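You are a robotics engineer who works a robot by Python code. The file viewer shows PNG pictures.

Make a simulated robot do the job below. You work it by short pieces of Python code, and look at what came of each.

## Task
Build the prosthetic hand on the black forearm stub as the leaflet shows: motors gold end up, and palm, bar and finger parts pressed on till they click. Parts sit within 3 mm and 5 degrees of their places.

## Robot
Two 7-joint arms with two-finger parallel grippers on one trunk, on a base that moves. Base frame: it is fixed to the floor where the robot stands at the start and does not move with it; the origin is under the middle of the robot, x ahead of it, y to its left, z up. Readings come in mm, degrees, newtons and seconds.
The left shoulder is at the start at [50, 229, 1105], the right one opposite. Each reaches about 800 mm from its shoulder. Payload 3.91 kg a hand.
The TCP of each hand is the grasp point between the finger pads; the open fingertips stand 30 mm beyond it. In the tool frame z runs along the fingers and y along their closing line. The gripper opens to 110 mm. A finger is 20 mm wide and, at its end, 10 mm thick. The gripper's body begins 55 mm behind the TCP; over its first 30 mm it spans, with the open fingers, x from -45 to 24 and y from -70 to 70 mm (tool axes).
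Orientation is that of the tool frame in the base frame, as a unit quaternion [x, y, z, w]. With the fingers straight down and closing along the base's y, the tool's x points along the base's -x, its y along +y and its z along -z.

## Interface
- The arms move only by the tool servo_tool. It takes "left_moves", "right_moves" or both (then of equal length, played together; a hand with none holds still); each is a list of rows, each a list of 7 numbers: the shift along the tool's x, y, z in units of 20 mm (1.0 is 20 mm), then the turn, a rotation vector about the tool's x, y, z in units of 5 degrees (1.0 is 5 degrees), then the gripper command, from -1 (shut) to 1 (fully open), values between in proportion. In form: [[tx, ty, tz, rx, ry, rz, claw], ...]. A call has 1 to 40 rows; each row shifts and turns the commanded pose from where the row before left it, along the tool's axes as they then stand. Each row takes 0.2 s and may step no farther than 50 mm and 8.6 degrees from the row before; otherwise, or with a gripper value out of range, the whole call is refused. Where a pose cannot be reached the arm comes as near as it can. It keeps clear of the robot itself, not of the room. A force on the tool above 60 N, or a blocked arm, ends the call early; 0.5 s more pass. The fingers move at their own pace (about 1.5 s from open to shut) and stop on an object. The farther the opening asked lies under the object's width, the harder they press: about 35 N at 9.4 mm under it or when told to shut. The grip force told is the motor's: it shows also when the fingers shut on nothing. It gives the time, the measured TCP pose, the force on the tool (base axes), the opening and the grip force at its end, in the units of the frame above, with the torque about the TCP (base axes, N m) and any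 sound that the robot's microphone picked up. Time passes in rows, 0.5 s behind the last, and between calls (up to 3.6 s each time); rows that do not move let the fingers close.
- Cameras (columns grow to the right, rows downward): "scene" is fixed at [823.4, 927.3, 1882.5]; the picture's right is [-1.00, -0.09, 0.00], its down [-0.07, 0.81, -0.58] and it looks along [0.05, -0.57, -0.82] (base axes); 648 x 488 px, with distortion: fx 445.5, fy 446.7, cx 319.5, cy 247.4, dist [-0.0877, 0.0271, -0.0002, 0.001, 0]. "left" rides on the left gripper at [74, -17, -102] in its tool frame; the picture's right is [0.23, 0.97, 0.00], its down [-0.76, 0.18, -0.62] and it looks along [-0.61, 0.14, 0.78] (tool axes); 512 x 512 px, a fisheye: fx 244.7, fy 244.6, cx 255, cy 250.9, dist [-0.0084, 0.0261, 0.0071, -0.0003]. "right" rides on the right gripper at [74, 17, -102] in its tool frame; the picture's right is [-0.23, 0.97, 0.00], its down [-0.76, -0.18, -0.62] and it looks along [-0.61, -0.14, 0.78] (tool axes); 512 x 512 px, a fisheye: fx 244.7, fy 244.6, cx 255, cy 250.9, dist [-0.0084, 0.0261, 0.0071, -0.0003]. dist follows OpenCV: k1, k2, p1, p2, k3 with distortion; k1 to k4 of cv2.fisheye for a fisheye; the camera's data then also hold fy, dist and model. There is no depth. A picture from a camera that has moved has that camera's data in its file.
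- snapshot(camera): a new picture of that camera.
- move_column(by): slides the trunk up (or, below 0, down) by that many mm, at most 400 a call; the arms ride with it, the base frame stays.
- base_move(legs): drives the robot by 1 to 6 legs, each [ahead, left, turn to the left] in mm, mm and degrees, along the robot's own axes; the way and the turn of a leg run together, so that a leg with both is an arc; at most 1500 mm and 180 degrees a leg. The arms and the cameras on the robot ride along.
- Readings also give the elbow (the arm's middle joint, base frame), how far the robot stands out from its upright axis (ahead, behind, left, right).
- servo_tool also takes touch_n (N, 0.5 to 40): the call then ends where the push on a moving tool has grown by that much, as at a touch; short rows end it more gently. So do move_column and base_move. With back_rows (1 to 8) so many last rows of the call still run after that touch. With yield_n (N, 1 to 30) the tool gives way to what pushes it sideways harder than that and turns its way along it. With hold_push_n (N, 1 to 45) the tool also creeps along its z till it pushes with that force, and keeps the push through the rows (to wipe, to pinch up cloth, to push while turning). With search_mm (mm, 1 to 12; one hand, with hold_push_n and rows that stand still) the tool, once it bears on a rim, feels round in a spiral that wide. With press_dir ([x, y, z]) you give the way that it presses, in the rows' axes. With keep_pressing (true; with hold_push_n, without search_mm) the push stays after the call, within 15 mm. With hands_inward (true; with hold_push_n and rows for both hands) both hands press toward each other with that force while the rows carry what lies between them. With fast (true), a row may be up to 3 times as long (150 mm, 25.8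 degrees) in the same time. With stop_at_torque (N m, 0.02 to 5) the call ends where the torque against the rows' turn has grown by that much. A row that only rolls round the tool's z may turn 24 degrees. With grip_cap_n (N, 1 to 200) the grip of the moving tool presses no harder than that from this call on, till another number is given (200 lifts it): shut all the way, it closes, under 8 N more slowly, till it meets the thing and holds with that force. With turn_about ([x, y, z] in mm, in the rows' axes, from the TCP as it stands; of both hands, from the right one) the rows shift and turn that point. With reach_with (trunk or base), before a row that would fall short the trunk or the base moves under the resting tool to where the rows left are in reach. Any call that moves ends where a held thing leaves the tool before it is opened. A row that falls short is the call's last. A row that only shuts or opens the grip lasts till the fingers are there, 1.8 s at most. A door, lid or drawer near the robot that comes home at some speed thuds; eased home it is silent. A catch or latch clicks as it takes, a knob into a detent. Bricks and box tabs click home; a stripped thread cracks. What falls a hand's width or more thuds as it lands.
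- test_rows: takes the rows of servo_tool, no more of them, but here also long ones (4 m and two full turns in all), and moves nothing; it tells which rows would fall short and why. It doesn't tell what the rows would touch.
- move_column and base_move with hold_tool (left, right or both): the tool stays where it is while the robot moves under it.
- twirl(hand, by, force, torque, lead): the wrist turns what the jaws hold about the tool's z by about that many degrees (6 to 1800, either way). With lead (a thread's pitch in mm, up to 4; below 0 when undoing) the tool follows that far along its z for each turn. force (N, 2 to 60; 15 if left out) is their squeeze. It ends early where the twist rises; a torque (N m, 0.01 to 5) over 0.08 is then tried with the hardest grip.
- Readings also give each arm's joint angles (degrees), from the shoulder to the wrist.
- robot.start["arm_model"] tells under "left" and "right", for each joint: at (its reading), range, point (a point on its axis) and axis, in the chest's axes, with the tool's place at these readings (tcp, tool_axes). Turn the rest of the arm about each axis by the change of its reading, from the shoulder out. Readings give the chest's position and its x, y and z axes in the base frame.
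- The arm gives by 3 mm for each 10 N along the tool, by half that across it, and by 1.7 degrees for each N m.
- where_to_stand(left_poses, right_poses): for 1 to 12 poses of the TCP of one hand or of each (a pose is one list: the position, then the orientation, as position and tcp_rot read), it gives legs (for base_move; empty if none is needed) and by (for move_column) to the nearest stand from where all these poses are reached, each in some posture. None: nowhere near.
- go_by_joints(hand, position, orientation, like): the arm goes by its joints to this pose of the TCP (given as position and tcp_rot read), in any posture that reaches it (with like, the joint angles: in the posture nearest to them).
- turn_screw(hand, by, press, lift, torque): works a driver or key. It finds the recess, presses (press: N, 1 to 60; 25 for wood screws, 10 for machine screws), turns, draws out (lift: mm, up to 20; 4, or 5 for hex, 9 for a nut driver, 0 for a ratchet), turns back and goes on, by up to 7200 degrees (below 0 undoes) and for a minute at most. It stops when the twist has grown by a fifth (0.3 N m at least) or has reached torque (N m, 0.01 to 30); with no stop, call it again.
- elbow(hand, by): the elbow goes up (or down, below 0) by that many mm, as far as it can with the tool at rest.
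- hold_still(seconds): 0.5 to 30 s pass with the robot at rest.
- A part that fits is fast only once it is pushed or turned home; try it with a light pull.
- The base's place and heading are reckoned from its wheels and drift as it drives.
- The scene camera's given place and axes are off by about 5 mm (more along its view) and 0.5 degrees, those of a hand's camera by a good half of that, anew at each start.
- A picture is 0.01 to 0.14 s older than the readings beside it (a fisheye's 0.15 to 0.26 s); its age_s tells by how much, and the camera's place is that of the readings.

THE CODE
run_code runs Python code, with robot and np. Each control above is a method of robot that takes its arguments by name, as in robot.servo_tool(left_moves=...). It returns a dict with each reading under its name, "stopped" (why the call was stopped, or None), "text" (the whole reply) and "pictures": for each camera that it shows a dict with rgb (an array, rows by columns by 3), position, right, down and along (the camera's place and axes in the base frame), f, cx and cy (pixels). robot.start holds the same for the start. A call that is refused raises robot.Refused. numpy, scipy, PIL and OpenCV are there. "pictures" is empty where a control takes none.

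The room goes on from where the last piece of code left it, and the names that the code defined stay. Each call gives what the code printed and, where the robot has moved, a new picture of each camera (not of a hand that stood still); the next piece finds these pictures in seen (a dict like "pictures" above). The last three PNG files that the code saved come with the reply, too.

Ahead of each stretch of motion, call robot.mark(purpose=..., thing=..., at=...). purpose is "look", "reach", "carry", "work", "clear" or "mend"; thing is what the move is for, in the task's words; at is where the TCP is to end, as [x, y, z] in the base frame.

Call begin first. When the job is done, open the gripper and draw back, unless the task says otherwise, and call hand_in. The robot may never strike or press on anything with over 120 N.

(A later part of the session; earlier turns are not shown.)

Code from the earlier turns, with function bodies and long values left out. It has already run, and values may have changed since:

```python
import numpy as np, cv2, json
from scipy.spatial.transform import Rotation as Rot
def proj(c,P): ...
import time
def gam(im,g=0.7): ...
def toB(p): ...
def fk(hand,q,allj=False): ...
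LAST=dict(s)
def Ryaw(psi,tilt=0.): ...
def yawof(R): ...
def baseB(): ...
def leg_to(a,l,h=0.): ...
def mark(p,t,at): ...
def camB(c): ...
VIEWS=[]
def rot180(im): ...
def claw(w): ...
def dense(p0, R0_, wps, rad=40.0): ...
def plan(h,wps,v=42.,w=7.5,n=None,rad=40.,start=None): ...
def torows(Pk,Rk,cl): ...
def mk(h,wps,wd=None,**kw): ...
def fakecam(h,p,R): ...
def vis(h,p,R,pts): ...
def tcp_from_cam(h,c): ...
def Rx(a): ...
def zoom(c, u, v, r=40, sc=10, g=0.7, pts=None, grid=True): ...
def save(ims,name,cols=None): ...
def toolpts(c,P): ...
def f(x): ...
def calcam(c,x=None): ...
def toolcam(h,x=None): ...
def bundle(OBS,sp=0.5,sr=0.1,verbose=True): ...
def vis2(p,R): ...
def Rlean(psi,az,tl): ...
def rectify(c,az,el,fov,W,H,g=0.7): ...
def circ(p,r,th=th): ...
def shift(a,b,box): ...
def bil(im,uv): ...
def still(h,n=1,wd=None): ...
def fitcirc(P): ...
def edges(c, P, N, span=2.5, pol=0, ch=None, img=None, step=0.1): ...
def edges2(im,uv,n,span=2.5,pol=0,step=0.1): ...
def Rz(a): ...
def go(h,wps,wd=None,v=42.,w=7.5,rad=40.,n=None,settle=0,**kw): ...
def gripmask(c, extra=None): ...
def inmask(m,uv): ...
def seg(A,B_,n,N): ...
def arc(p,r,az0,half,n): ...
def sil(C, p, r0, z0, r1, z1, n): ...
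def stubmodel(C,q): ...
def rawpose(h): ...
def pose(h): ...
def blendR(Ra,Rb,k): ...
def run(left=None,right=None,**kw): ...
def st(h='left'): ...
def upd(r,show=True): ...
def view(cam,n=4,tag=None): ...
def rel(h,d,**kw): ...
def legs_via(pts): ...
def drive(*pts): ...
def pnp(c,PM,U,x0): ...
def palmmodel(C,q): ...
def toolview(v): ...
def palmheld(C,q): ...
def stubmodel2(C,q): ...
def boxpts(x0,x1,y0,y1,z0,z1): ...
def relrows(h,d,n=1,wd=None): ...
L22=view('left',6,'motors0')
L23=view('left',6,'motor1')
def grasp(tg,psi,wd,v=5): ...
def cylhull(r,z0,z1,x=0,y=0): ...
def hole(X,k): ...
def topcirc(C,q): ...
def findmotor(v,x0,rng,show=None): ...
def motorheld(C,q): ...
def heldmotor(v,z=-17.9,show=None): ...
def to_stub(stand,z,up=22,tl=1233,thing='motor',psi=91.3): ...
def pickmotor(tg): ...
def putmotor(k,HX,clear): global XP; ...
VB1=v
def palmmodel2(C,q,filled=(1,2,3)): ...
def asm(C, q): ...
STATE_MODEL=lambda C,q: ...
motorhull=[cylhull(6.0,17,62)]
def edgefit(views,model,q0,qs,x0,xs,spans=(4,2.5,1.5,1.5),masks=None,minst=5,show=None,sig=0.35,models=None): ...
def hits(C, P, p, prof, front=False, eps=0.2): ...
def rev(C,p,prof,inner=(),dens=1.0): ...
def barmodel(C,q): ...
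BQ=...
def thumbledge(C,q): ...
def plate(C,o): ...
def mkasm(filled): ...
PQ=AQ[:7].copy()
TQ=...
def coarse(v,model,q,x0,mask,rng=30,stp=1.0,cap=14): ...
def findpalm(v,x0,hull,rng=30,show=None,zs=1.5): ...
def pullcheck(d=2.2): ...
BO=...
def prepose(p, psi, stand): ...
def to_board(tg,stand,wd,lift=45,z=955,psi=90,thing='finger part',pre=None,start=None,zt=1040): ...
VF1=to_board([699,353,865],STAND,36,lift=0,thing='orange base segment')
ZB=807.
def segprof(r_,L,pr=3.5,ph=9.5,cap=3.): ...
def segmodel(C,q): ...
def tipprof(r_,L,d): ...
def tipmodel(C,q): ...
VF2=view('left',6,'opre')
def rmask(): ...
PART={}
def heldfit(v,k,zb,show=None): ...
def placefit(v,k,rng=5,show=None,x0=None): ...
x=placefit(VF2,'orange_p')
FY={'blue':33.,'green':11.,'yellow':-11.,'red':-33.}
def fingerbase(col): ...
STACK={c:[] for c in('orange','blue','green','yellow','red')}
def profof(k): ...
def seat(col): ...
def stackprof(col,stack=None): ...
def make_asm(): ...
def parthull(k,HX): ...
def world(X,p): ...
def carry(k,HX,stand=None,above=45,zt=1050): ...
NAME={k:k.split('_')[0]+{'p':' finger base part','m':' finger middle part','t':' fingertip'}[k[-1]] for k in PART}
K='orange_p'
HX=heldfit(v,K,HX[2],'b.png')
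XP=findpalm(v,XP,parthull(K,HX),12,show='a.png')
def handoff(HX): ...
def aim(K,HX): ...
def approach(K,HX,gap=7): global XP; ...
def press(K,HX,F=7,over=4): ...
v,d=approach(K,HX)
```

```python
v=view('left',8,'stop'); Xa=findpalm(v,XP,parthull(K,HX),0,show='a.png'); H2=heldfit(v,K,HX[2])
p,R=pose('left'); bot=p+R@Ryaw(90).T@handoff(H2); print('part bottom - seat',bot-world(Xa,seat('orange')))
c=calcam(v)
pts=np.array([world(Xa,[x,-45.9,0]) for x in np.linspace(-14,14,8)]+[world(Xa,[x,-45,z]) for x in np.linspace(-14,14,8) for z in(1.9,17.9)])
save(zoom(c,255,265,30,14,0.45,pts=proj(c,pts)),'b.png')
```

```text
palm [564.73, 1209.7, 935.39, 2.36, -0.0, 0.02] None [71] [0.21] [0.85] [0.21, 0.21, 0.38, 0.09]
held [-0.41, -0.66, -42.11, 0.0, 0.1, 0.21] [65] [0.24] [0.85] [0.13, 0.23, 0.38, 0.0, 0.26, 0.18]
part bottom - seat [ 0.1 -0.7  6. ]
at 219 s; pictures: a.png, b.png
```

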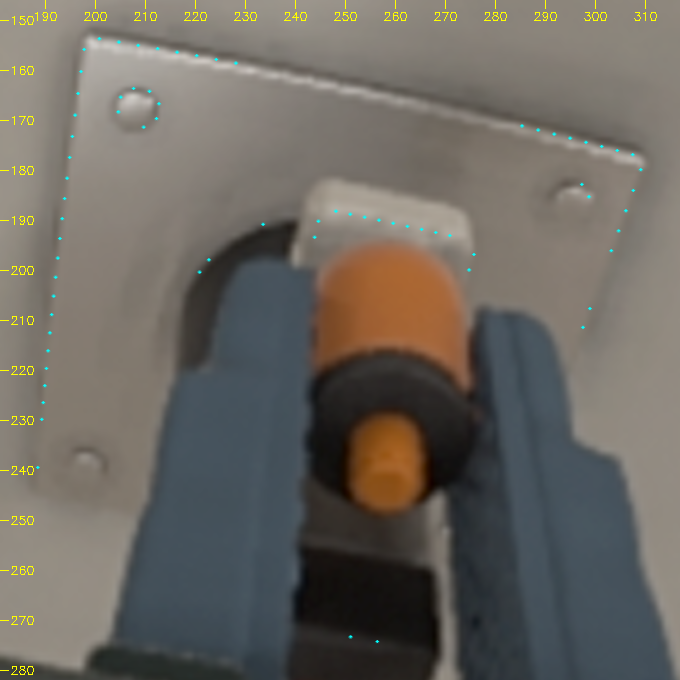

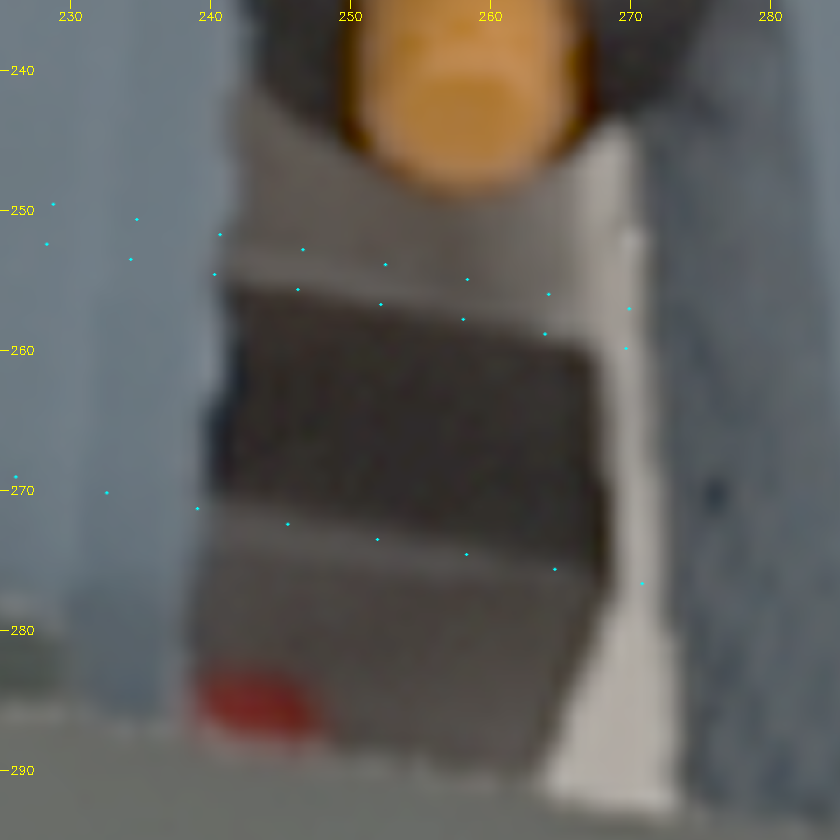

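```python
p,R=pose('left')
r=go('left',[(p+[0,0.5,-1.5],None),(p+[0,0.5,-11],None)],v=2,rad=0.5,touch_n=15)
v=view('left',8,'stop'); Xa=findpalm(v,XP,parthull(K,HX),0); H2=heldfit(v,K,HX[2])
p,R=pose('left'); bot=p+R@Ryaw(90).T@handoff(H2); print('part bottom - seat',bot-world(Xa,seat('orange')))
```

```text
>> stops so far: 2, the hardest at 64 N | stopped in row 7 (left hand): the force on the tool changed by as much as was asked; the commanded pose now lies on the row's line, as far along as the tool got
left read [ 568.4 1141.1  957.1] est [ 568.4 1141.1  957.1] yaw 92.4 zax [0.2 0.1] F [-0.5  1.2  3.8] T [ 12. -16.  40.] w 19.3 g 35.0
   q [98.5, 143.3, -97.3, 84.8, -96.5, 87.1, -107.6] base [173.1 569.6 -37.7] chest z 1201.1 t 220.9
palm [565.45, 1209.43, 936.37, 2.34, 0.12, 0.04] None [74] [0.16] [0.85] [0.21, 0.19, 0.34, 0.09]
held [-0.5, -0.01, -42.38, 0.0, 0.76, 0.26] [68] [0.29] [0.76] [0.13, 0.23, 0.38, 0.0, 0.26, 0.19]
part bottom - seat [-0.1  0.4  5.7]
at 221 s; pictures: scene
```

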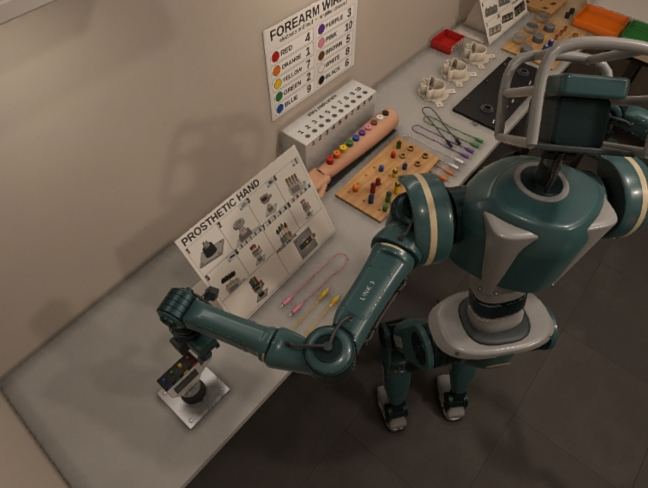

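```python
r=run(still('left',3),hold_push_n=18,search_mm=2.5); st()
v=view('left',8,'stop'); Xa=findpalm(v,XP,parthull(K,HX),0,show='a.png'); H2=heldfit(v,K,HX[2],'b.png')
p,R=pose('left'); bot=p+R@Ryaw(90).T@handoff(H2); print('part bottom - seat',bot-world(Xa,seat('orange')))
```

```text
>> the left tool went since the first touch: [1.5, 1.2, -8.8] | heard: snap | stops so far: 2, the hardest at 64 N | stopped in row 3 (left hand): it sank and bears again, or is held from two sides; the commanded pose is now the measured one
left read [ 568.2 1143.4  947.1] est [ 568.2 1143.4  947.1] yaw 92.3 zax [ 0.  -0.3] F [-0.7 -0.7  2.4] T [-9. 30.  0.] w 19.3 g 34.5
   q [98.7, 142.9, -98.8, 83.6, -96.2, 85.8, -108.2] base [173.1 569.6 -37.7] chest z 1200.9 t 224.3
palm [564.48, 1210.42, 935.65, 2.27, 0.01, -0.11] None [65] [0.17] [0.88] [0.45, 0.21, 0.37, 0.1]
held [-0.3, -0.0, -42.47, 0.0, 0.7, -0.14] [62] [0.27] [0.84] [0.13, 0.22, 0.39, 0.0, 0.25, 0.19]
part bottom - seat [ 0.8  1.8 -3.8]
at 224 s; pictures: scene, left, a.png, b.png
```

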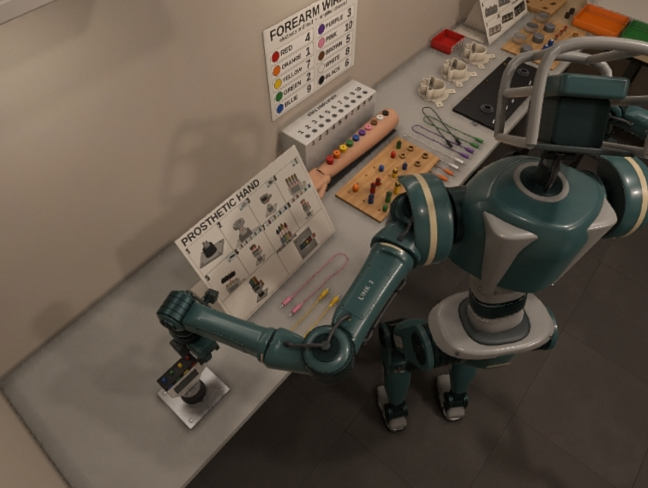

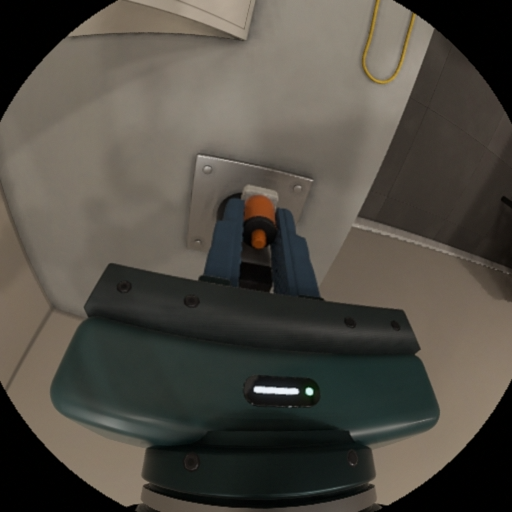

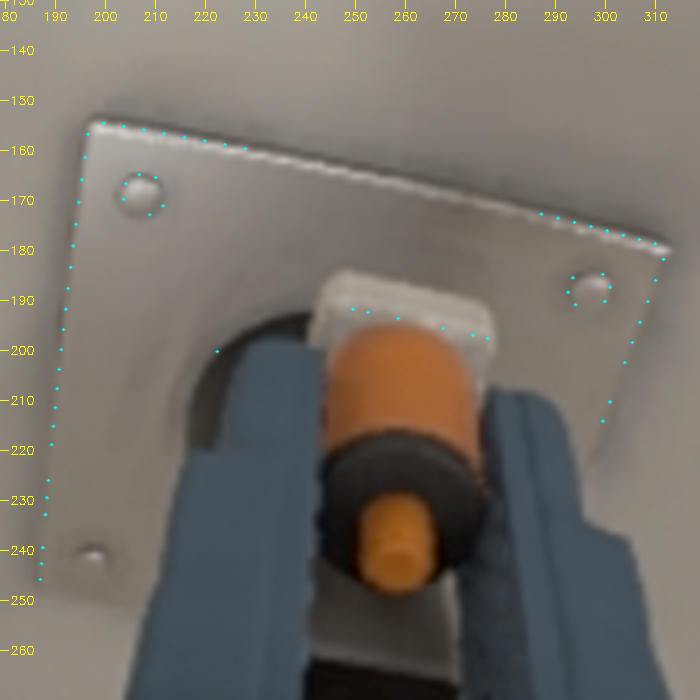

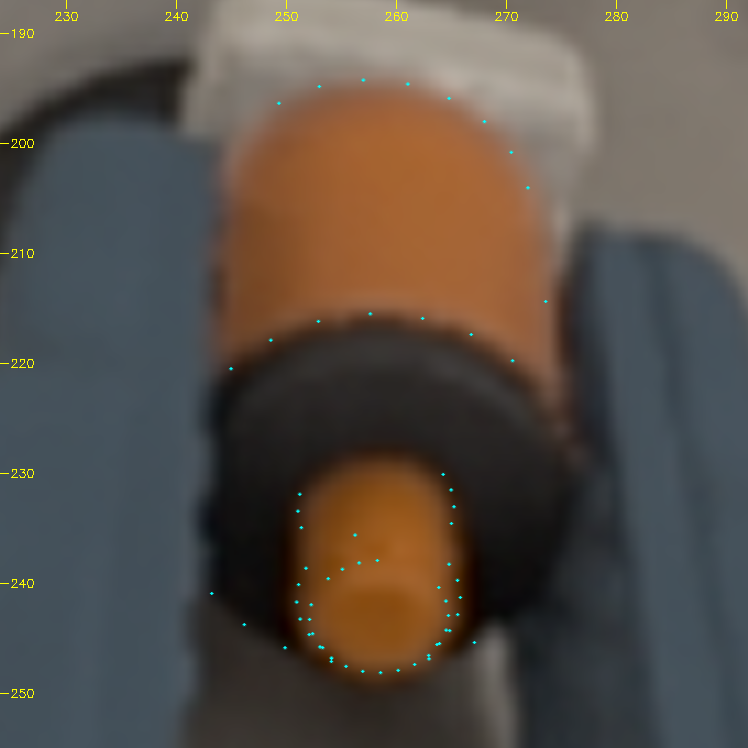

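```python
vseat=v; Hseat=H2; Xseat=Xa
ok=pullcheck(2.5); print(ok)
def boardmodel(C,q): 
    w,h=q
    return [seg([-w,-h+4,0],[-w,h-4,0],90,[-1,0,0]),seg([w,-h+4,0],[w,h-4,0],90,[1,0,0])]
vg=[x for x in VIEWS if x.get('tag')=='grip'][-1]
for v,x0 in((L22,(652,299)),(L23,(652,299)),(VB1,(654,300)),(VF1,(656,315)),(VF2,(656,315)),(vg,(656,315))):
    m=gripmask(v); x,sc=coarse(v,boardmodel,[90,180],[x0[0],x0[1],810,2.6,0,0],m,7)
    q,X,info=edgefit([v],boardmodel,[90,180],[3,.001],[x],[3,.01,.001,1,.001,.001],masks=[m],spans=(4,2.5,1.5),show='a.png' if v is VF2 else None)
    zc=calcam(v)['position'][2]
    print(v['tag'],'cam z %.1f'%zc,'width at 810: %.2f'%(2*q[0]),'z for 180: %.1f'%(zc-(zc-810)*180/(2*q[0])),X[0],info['n'],info['med'])
```

```text
>> stops so far: 2, the hardest at 64 N
pull: F before [-0.7 -0.7  2.4] after [-1.  -2.8  0.5] dz read 0.1
False
motors0 cam z 1092.4 width at 810: 176.75 z for 180: 804.8 [655.1 292.  810.    2.8   0.    0. ] [103] [0.16]
motor1 cam z 1004.4 width at 810: 176.82 z for 180: 806.5 [655.  296.  810.    2.8   0.    0. ] [72] [0.19]
board cam z 1068.6 width at 810: 176.39 z for 180: 804.7 [657.6 294.  810.    2.9   0.    0. ] [66] [0.09]
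board cam z 1059.6 width at 810: 178.05 z for 180: 807.3 [659.1 314.  810.    3.5   0.    0. ] [119] [0.11]
opre cam z 996.7 width at 810: 177.50 z for 180: 807.4 [659.6 320.  810.    3.2   0.    0. ] [95] [0.17]
grip cam z 954.8 width at 810: 176.85 z for 180: 807.4 [660.7 313.  810.    3.3   0.    0. ] [86] [0.22]
at 226 s; pictures: scene, a.png
```

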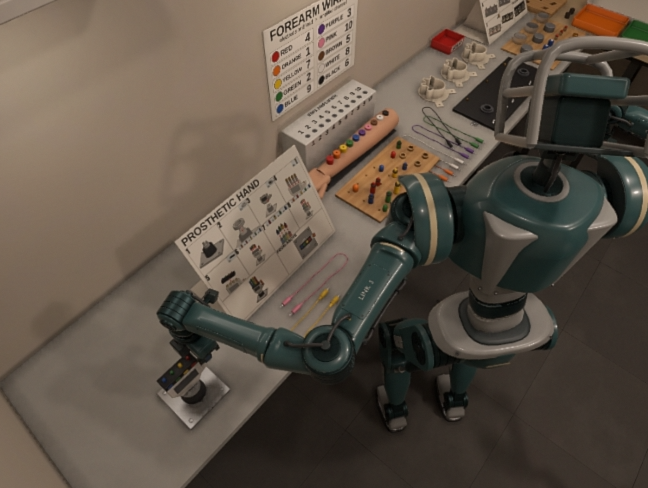

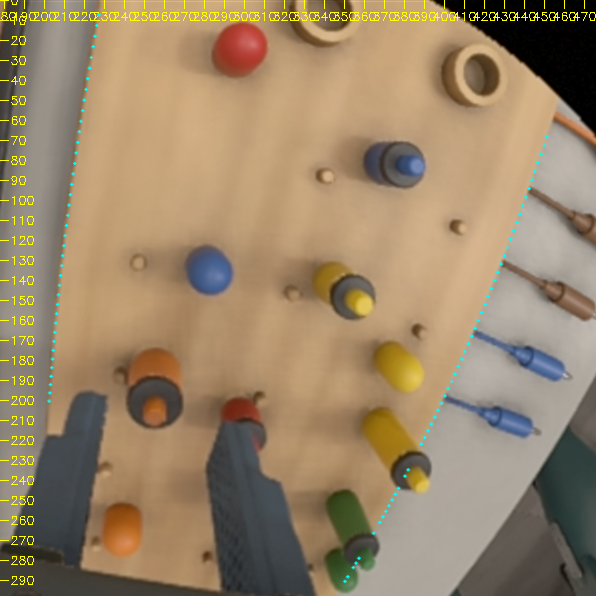

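```python
def pullcheck(F=6,d=9):
    z0=rawpose('left')[0][2]; F0=toB(LAST['left_contact_force'])
    r=run(relrows('left',[0,0,d],5),touch_n=F+max(0,F0[2])); F1=toB(LAST['left_contact_force']); dz=rawpose('left')[0][2]-z0
    print('pull: F before',F0,'after',F1,'dz read',round(dz,1)); return r['stopped'] is not None and dz<3
print(pullcheck())
v=view('left',8,'pulled'); Xa=findpalm(v,XP,parthull(K,HX),0); H2=heldfit(v,K,HX[2])
p,R=pose('left'); bot=p+R@Ryaw(90).T@handoff(H2); print('part bottom - seat',bot-world(Xa,seat('orange')))
```

```text
>> heard: pop | stops so far: 2, the hardest at 64 N | stopped in row 3 (left hand): the force on the tool changed by as much as was asked; the commanded pose now lies on the row's line, as far along as the tool got
pull: F before [-1.  -2.8  0.5] after [ 0.2 -0.3  1.8] dz read 1.3
True
palm [564.93, 1210.02, 936.03, 2.25, 0.15, -0.19] None [63] [0.18] [0.84] [0.24, 0.23, 0.37, 0.09]
held [-0.46, -0.14, -42.39, 0.0, 0.55, 0.08] [66] [0.32] [0.8] [0.13, 0.22, 0.39, 0.0, 0.25, 0.17]
part bottom - seat [ 1.3  2.3 -2.5]
at 227 s; pictures: scene
```

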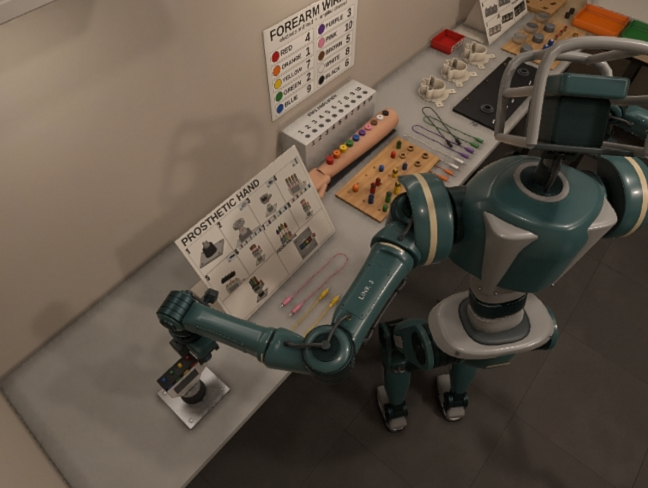

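```python
mark('mend',NAME[K],pose('left')[0]-[0,0,1.3])
rel('left',[0,0,10],v=4,settle=2)
v=view('left',8,'lifted'); Xa=findpalm(v,XP,parthull(K,HX),0); H2=heldfit(v,K,HX[2])
p,R=pose('left'); bot=p+R@Ryaw(90).T@handoff(Hseat); e=bot-world(Xa,seat('orange')); print('part bottom - seat',e)
cor=np.array([1.0,2.0,0])-e*[1,1,0]; print(cor)
mark('work',NAME[K],p+cor-[0,0,11.3])
r=go('left',[(p+0.7*cor+[0,0,-1.2],None),(p+0.7*cor+[0,0,-16],None)],v=2.5,rad=0.5,touch_n=8)
```

```text
>> stops so far: 2, the hardest at 64 N
left read [ 570.8 1143.1  958.9] est [ 569.4 1143.6  958.5] yaw 92.2 zax [ 0.1 -0.2] F [ 0.2 -0.3 -0.4] T [-33. -23.  10.] w 19.3 g 34.8
   q [97.4, 142.9, -97.3, 84.0, -95.3, 86.5, -108.0] base [173.1 569.6 -37.7] chest z 1201.2 t 227.9
palm [565.55, 1209.73, 936.51, 2.41, 0.17, 0.19] None [77] [0.17] [0.86] [0.19, 0.21, 0.34, 0.09]
held [-0.33, 0.15, -42.31, 0.0, 0.98, 0.04] [65] [0.26] [0.75] [0.14, 0.22, 0.4, 0.0, 0.25, 0.19]
part bottom - seat [0.9 2.6 7. ]
[ 0.1 -0.6  0. ]
>> heard: snap | stops so far: 2, the hardest at 64 N | stopped in row 9 (left hand): the force on the tool changed by as much as was asked; the commanded pose now lies on the row's line, as far along as the tool got
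left read [ 568.6 1143.2  949.2] est [ 568.6 1143.2  949.2] yaw 92.3 zax [ 0.  -0.3] F [-1.7 -2.3  2.4] T [-56.  95. -50.] w 19.3 g 35.1
   q [97.9, 142.7, -99.1, 83.6, -95.5, 85.1, -108.1] base [173.1 569.6 -37.7] chest z 1200.1 t 230.1
at 230 s; pictures: scene
```

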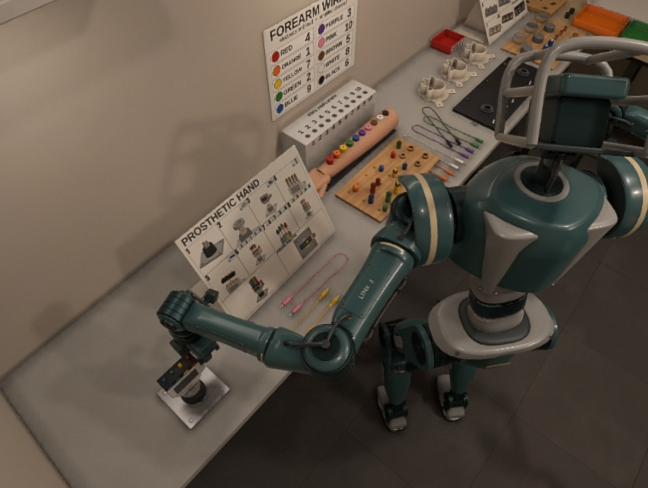

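```python
def pullcheck(F=2.0,d=4.0):
    z0=rawpose('left')[0][2]; F0=toB(LAST['left_contact_force'])
    r=run(relrows('left',[0,0,d],10),touch_n=float(max(1.5,F+F0[2]))); F1=toB(LAST['left_contact_force']); dz=rawpose('left')[0][2]-z0
    ok=r['stopped'] is not None and 'pop' not in r['text']
    print('pull: F before',F0,'after',F1,'dz read',round(dz,1),'holds' if ok else 'FREE?'); return ok
vs1=view('left',8,'seated')
ok=pullcheck()
vs2=view('left',8,'pulled')
for v in(vs1,vs2):
    Xa=findpalm(v,XP,parthull(K,HX),0); H2=heldfit(v,K,HX[2])
    bot=v['tcp']+v['Rt']@Ryaw(90).T@handoff(H2); print('part bottom - seat',bot-world(Xa,seat('orange')))
```

```text
>> stops so far: 2, the hardest at 64 N | stopped in row 6 (left hand): the force on the tool changed by as much as was asked; the commanded pose now lies on the row's line, as far along as the tool got
pull: F before [-1.7 -2.3  2.4] after [ 0.8 -0.1  0.5] dz read 0.0 holds
palm [565.51, 1210.02, 937.59, 2.3, 0.01, 0.06] None [61] [0.12] [0.89] [0.24, 0.25, 0.38, 0.09]
held [-0.35, -0.09, -42.42, 0.0, 0.61, 0.04] [63] [0.24] [0.84] [0.13, 0.21, 0.38, 0.0, 0.25, 0.18]
part bottom - seat [ 0.2  1.9 -3.6]
palm [565.48, 1209.68, 937.68, 2.32, 0.14, 0.11] None [62] [0.17] [0.9] [0.24, 0.23, 0.38, 0.09]
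held [-0.46, -0.11, -42.33, 0.0, 0.67, 0.16] [66] [0.28] [0.77] [0.12, 0.21, 0.39, 0.0, 0.25, 0.17]
part bottom - seat [ 0.2  2.1 -3.4]
at 232 s; pictures: scene
```

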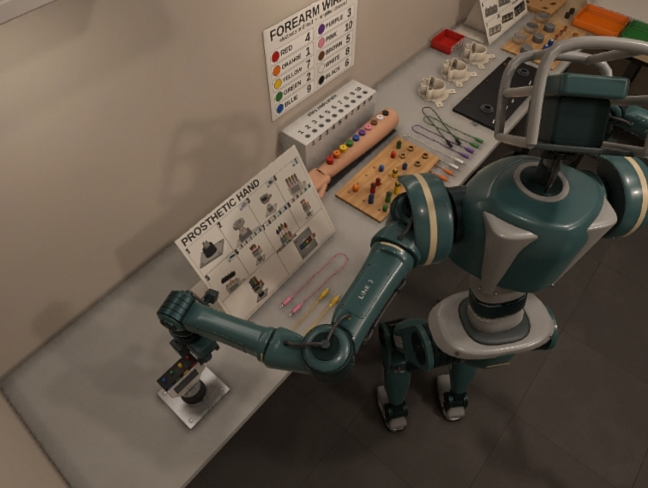

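```python
vth=[x for x in VIEWS if x.get('tag')=='stub'][-1]; vbd=[x for x in VIEWS if x.get('tag')=='bardone'][-1]
old=[x for x in VIEWS if x.get('tag') in('palmdone','m1stub','m1pre','m1rel')]
def pegonly(C,q): return [rev(C,[q[0],q[1],q[2]],[(0,q[3]),(q[4]-1.5,q[3]),(q[4],q[3]-0.65)])]
def m_old(C,q): return palmmodel2(C,PQ,(3,))[:-1]+pegonly(C,q)+plate(C,q[5:8])
def m_new(C,q):
    E=barmodel(C-q[8:11],BQ); E=E[:4]+E[5:]
    return pegonly(C,q)+plate(C,q[5:8])+[(e[0]@Rz(BO[3]).T+q[8:11],)+tuple(e[1:]) for e in E]
m4=[x for x in VIEWS if x.get('tag')=='mpre'][-1]
def m_m4(C,q): return palmmodel2(C,PQ,(1,2,3))[:-1]+pegonly(C,q)+plate(C,q[5:8])
vs=old+[m4,vbd,vth]
X0=[[572.0,1201.0,936.6,1.4,0,0],[572.1,1199.9,937.8,1.7,0,0],[572.5,1200.8,937.6,1.5,0,0],[572.2,1200.4,936.1,1.5,0,0],[569.4,1204.8,935.8,2.2,0,0],[566.6,1210.3,937,2.25,0,0],[564.1,1209.6,936.2,2.3,0,0]]
ms=[gripmask(x,motorhull) for x in old+[m4]]+[gripmask(vbd),gripmask(vth,parthull(K,HX))]
q,X,info=edgefit(vs,None,[0,-68.9,-28.5,3.7,9.3,0.4,-1.06,-136.8,*BO[:3]],[.5,1,3,.3,.5,1,1,2,1,1,2],X0,[3,3,1.5,1,.15,.15],masks=ms,spans=(3,2,1.5),models=[m_old]*4+[m_m4,m_new,m_new],show='b.png')
print(np.round(q,2).tolist(),np.round(X,2).tolist(),info['med'],info['inl'],np.round(info['sd'][:11],2).tolist())
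```

```text
[-0.04, -68.86, -27.18, 3.71, 8.78, -0.13, -1.05, -136.82, 0.7, -0.07, 18.4] [[572.07, 1200.94, 936.86, 1.41, -0.08, 0.13], [572.13, 1199.87, 937.93, 1.73, 0.1, -0.08], [572.53, 1200.81, 937.61, 1.54, -0.02, -0.18], [572.17, 1200.44, 936.14, 1.5, -0.0, -0.09], [569.4, 1204.9, 935.82, 2.23, -0.13, -0.05], [566.7, 1210.3, 936.52, 2.26, 0.02, -0.12], [564.21, 1209.87, 935.63, 2.24, -0.11, 0.13]] [0.1, 0.11, 0.11, 0.11, 0.17, 0.2, 0.17] [0.97, 0.97, 0.97, 0.97, 0.92, 0.91, 0.95] [0.06, 0.07, 0.4, 0.02, 0.31, 0.14, 0.15, 0.23, 0.14, 0.17, 0.55]
at 232 s; pictures: b.png
```

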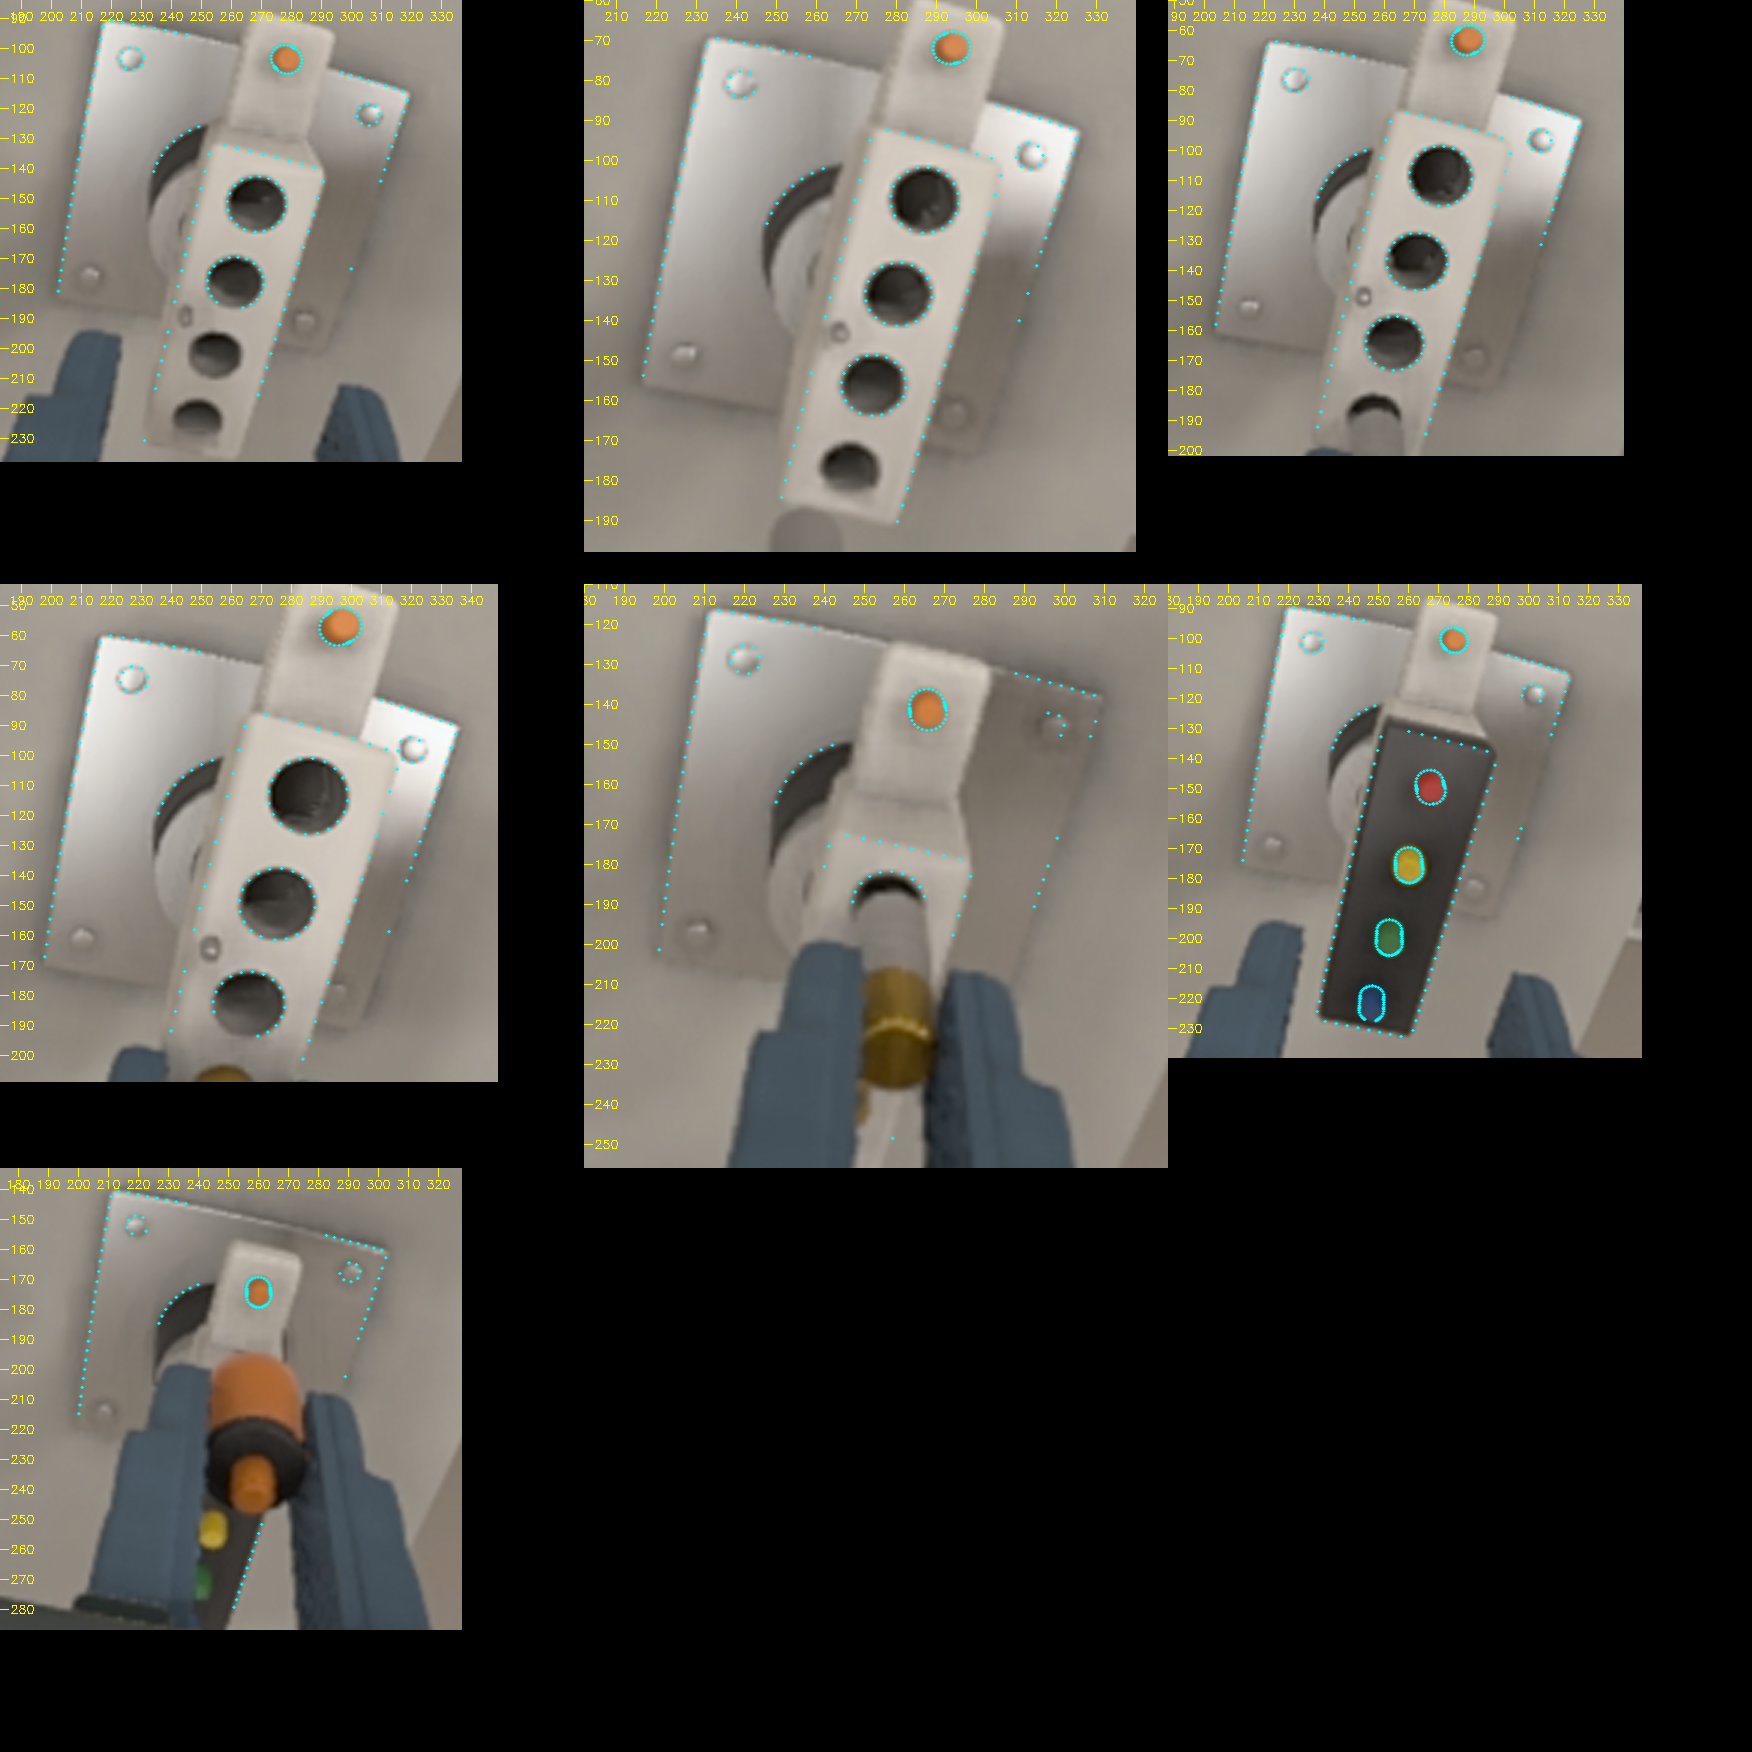

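```python
XP=Xa.copy()
mark('clear',NAME[K],pose('left')[0]+[0,0,70])
p,R=pose('left')
run(still('left',1,32)+mk('left',[(p+[0,0,70],None)],32,v=20)+still('left',2,32)); st()
vt1=view('left',8,'thumbdone')
VF3=to_board(np.r_[PART['blue_p']['pos'],850],None,32,lift=0,thing=NAME['blue_p'],z=930)
save(zoom(calcam(VF3),260,165,100,5),'a.png')
save(zoom(calcam(vt1),255,200,60,8),'b.png')
```

```text
>> stops so far: 2, the hardest at 64 N
left read [ 569.1 1144.5 1018.5] est [ 568.8 1143.7 1019. ] yaw 92.2 zax [ 0.  -0.3] F [-1.  -0.1 -0.7] T [-6.  8. 30.] w 32.5 g 0.0
   q [92.0, 142.6, -88.4, 84.7, -91.7, 92.7, -107.7] base [173.1 569.6 -37.7] chest z 1203.9 t 234.0
>> stops so far: 2, the hardest at 64 N
left read [635.1 449.7 929.9] est [635.7 450.9 930. ] yaw 89.9 zax [-0.1  0.1] F [-0.2 -0.  -0.7] T [-28.   5.   0.] w 32.5 g 0.1
   q [79.0, 46.6, -91.0, 106.5, -99.7, 83.7, 8.4] base [173.1 569.6 -37.7] chest z 1199.8 t 238.5
at 239 s; pictures: scene, left, a.png, b.png
```

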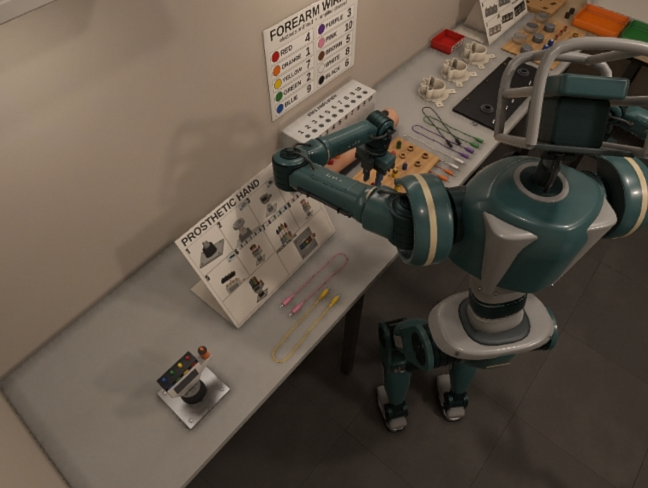

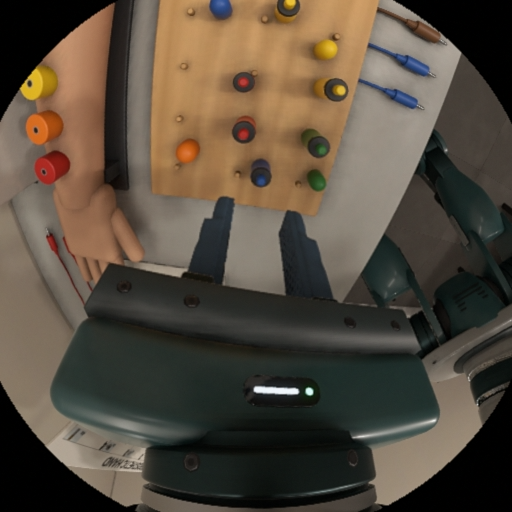

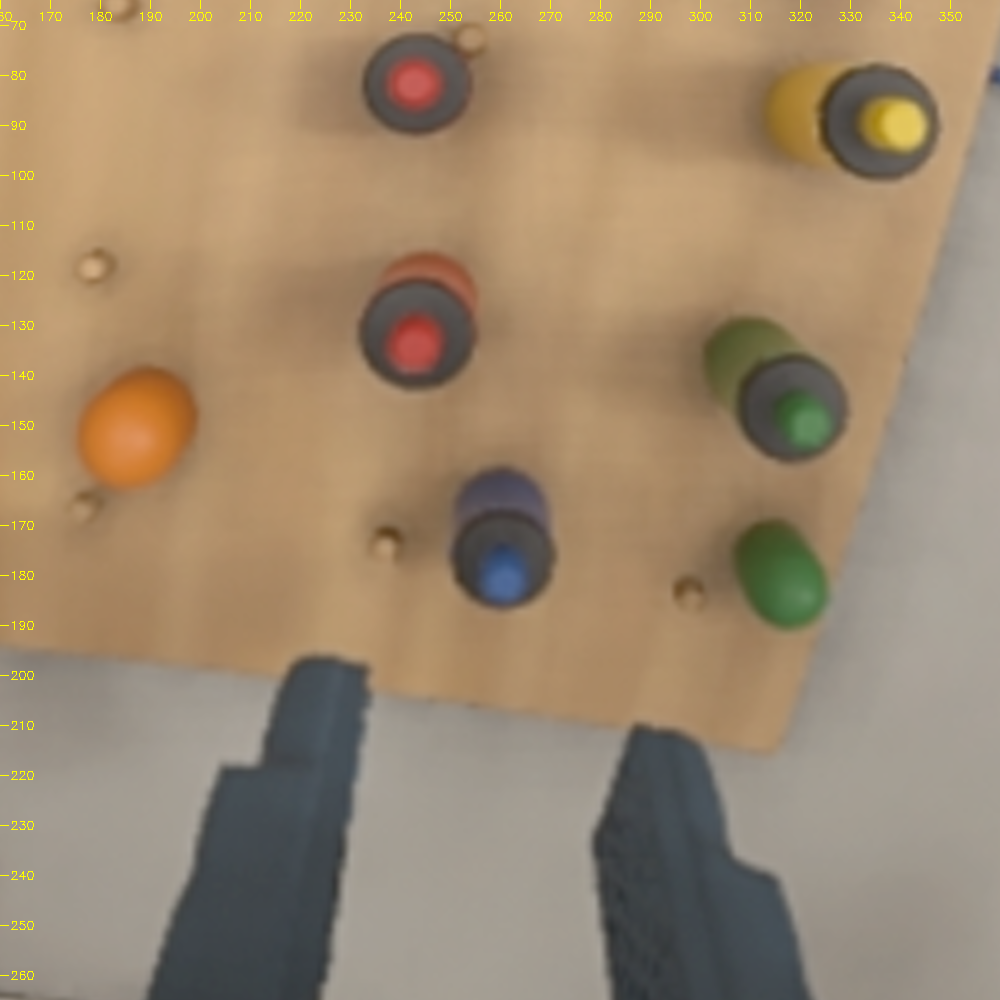

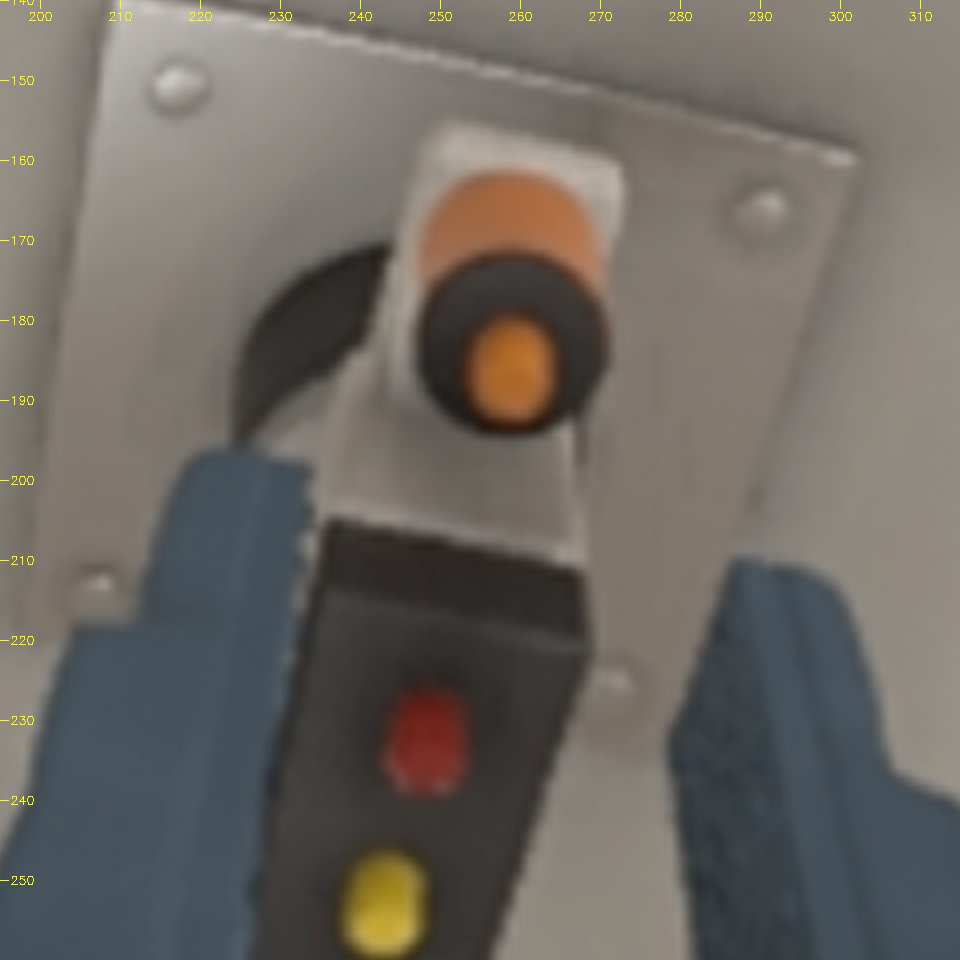

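```python
keys=['yellow_p','red_m','yellow_m','green_p','red_p','blue_p','yellow_t','blue_t','orange_t','green_t']
vs=[VF1,VF2,vg,VF3]; ms=[gripmask(v) for v in vs]
O=np.array([650,380,0.])
for k in keys:
    if k in('green_p','red_p','blue_p','red_m','orange_t','green_t'):
        x=placefit(VF3,k,6,x0=np.r_[PART[k]['pos'],809,0,0,0]); PART[k]['pos']=x[:2]
q0=[];qs=[]
for k in keys:
    P=PART[k]; q0+=[*(P['pos']-O[:2]),P['q'][0],P['q'][1]]; qs+=[2,2,.5,2]
def visible(v,m,k):
    P=PART[k]; x=np.r_[P['pos'],809]; uv=proj(calcam(v),np.r_[circ(x,9),circ(x+[0,0,P['q'][1]+8],8)]); return inmask(m,uv).mean()>0.75
def mkm(ks):
    def f(C,q):
        E=[]
        for i,k in enumerate(keys):
            if k not in ks: continue
            a,l,r_,L=q[4*i:4*i+4]
            E.append(rev(C,[a,l,0],tipprof(r_,L,PART[k]['q'][2])) if PART[k]['tip'] else rev(C,[a,l,0],segprof(r_,L,3.5,9.5,2.8),inner=(1,3,4,5)))
        return E
    return f
mods=[mkm([k for k in keys if visible(v,m,k)]) for v,m in zip(vs,ms)]
print([[k for k in keys if visible(v,m,k)] for v,m in zip(vs,ms)])
t0=time.time()
for zb in (809.,):
    q,X,info=edgefit(vs,None,q0,qs,[[650,380,zb,0,0,0]]*4,[.8,.8,4,.2,.15,.15],masks=ms,models=mods,spans=(2.5,1.5),show='a.png')
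    print(np.round(X,2).tolist(),info['med'],info['inl'],np.round(info['sd'][-24:],2).tolist()); print(np.round(q.reshape(-1,4),1))
print(time.time()-t0)
```

```text
red_m [664.28, 372.1, 812.85] (12.3, 7.2) [118] [0.31] [0.85]
green_p [596.06, 406.53, 812.21] (9.5, 5.2) [92] [0.41] [0.85]
red_p [655.63, 409.84, 812.96] (11.9, 5.8) [97] [0.37] [0.79]
blue_p [633.22, 446.71, 811.89] (10.6, 5.9) [96] [0.24] [0.84]
orange_t [702.59, 441.71, 809.23] (9.0, 6.2) [46] [0.18] [1.0]
green_t [578.71, 443.53, 809.35] (12.8, 4.3) [46] [0.12] [1.0]
[['yellow_p', 'red_m', 'yellow_m', 'yellow_t', 'blue_t'], ['yellow_p', 'yellow_m', 'green_p', 'yellow_t', 'blue_t'], ['yellow_p', 'yellow_m', 'yellow_t', 'blue_t'], ['yellow_p', 'red_m', 'yellow_m', 'green_p', 'red_p', 'blue_p', 'yellow_t', 'orange_t', 'green_t']]
Traceback (most recent call last):
  File "code103", line 26, in <module>
    q,X,info=edgefit(vs,None,q0,qs,[[650,380,zb,0,0,0]]*4,[.8,.8,4,.2,.15,.15],masks=ms,models=mods,spans=(2.5,1.5),show='a.png')
             ~~~~~~~^^^^^^^^^^^^^^^^^^^^^^^^^^^^^^^^^^^^^^^^^^^^^^^^^^^^^^^^^^^^^^^^^^^^^^^^^^^^^^^^^^^^^^^^^^^^^^^^^^^^^^^^^^^^^
  File "code81", line 15, in edgefit
    if ok.any(): e[ok],s_[ok]=edges2(c['rgb'].astype(np.float32),uv[ok],n[ok],sp)
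                              ~~~~~~^^^^^^^^^^^^^^^^^^^^^^^^^^^^^^^^^^^^^^^^^^^^^
  File "code31", line 15, in edges2
    G=G+(bil(im,q+0.6*n[:,None])-bil(im,q-0.6*n[:,None]))/3
         ~~~^^^^^^^^^^^^^^^^^^^^
  File "code28", line 12, in bil
    uv=np.asarray(uv,np.float32); return cv2.remap(im.astype(np.float32),uv[...,0].reshape(1,-1),uv[...,1].reshape(1,-1),cv2.INTER_CUBIC).reshape(uv.shape[:-1]+im.shape[2:])
                                         ~~~~~~~~~^^^^^^^^^^^^^^^^^^^^^^^^^^^^^^^^^^^^^^^^^^^^^^^^^^^^^^^^^^^^^^^^^^^^^^^^^^^^^^^^^^^^^^^
cv2.error: OpenCV(4.12.0) /io/opencv/modules/imgproc/src/imgwarp.cpp:1713: error: (-215:Assertion failed) dst.cols < SHRT_MAX && dst.rows < SHRT_MAX && src.cols < SHRT_MAX && src.rows < SHRT_MAX in function 'remap'
at 239 s; pictures: none, as the robot has not moved
```

```python
import inspect
def bil(im,uv):
    uv=np.asarray(uv,np.float32); sh=uv.shape[:-1]; f=uv.reshape(-1,2); n=len(f); W=4096; pad=(-n)%W
    f=np.r_[f,np.zeros((pad,2),np.float32)].reshape(-1,W,2)
    o=cv2.remap(im.astype(np.float32),np.ascontiguousarray(f[...,0]),np.ascontiguousarray(f[...,1]),cv2.INTER_CUBIC)
    return o.reshape((-1,)+im.shape[2:])[:n].reshape(sh+im.shape[2:])
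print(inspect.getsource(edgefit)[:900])
for n in ['VF1','VF2','vg','VF3','vt1']:
    v=globals().get(n)
    if v is not None: print(n,v['tcp'],round(yawof(v['Rt']),1),v['w'])
save([gam(VF3['rgb'],0.8),gam(vt1['rgb'],0.8),gam(vg['rgb'],0.8),gam(VF2['rgb'],0.8)],'a.png',2)
print([k for k in VIEWS][-10:] if isinstance(VIEWS,dict) else len(VIEWS))
```

```text
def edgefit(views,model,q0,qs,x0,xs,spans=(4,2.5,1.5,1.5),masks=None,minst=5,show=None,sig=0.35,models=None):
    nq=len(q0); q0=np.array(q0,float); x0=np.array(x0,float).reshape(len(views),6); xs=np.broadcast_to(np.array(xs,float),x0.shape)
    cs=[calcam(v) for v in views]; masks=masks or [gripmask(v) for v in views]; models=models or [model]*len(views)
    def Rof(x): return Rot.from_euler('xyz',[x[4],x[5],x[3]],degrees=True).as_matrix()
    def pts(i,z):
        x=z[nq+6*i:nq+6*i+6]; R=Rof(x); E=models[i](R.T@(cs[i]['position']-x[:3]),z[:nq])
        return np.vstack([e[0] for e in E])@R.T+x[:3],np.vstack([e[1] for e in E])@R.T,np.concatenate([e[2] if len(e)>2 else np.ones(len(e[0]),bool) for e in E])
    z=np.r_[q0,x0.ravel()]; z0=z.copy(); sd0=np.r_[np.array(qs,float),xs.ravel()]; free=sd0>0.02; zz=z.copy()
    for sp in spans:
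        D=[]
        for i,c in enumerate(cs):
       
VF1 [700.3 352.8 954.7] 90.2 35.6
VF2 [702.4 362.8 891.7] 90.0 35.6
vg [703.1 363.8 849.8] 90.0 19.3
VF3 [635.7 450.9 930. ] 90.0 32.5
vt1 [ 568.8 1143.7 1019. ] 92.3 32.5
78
at 239 s; pictures: a.png
```

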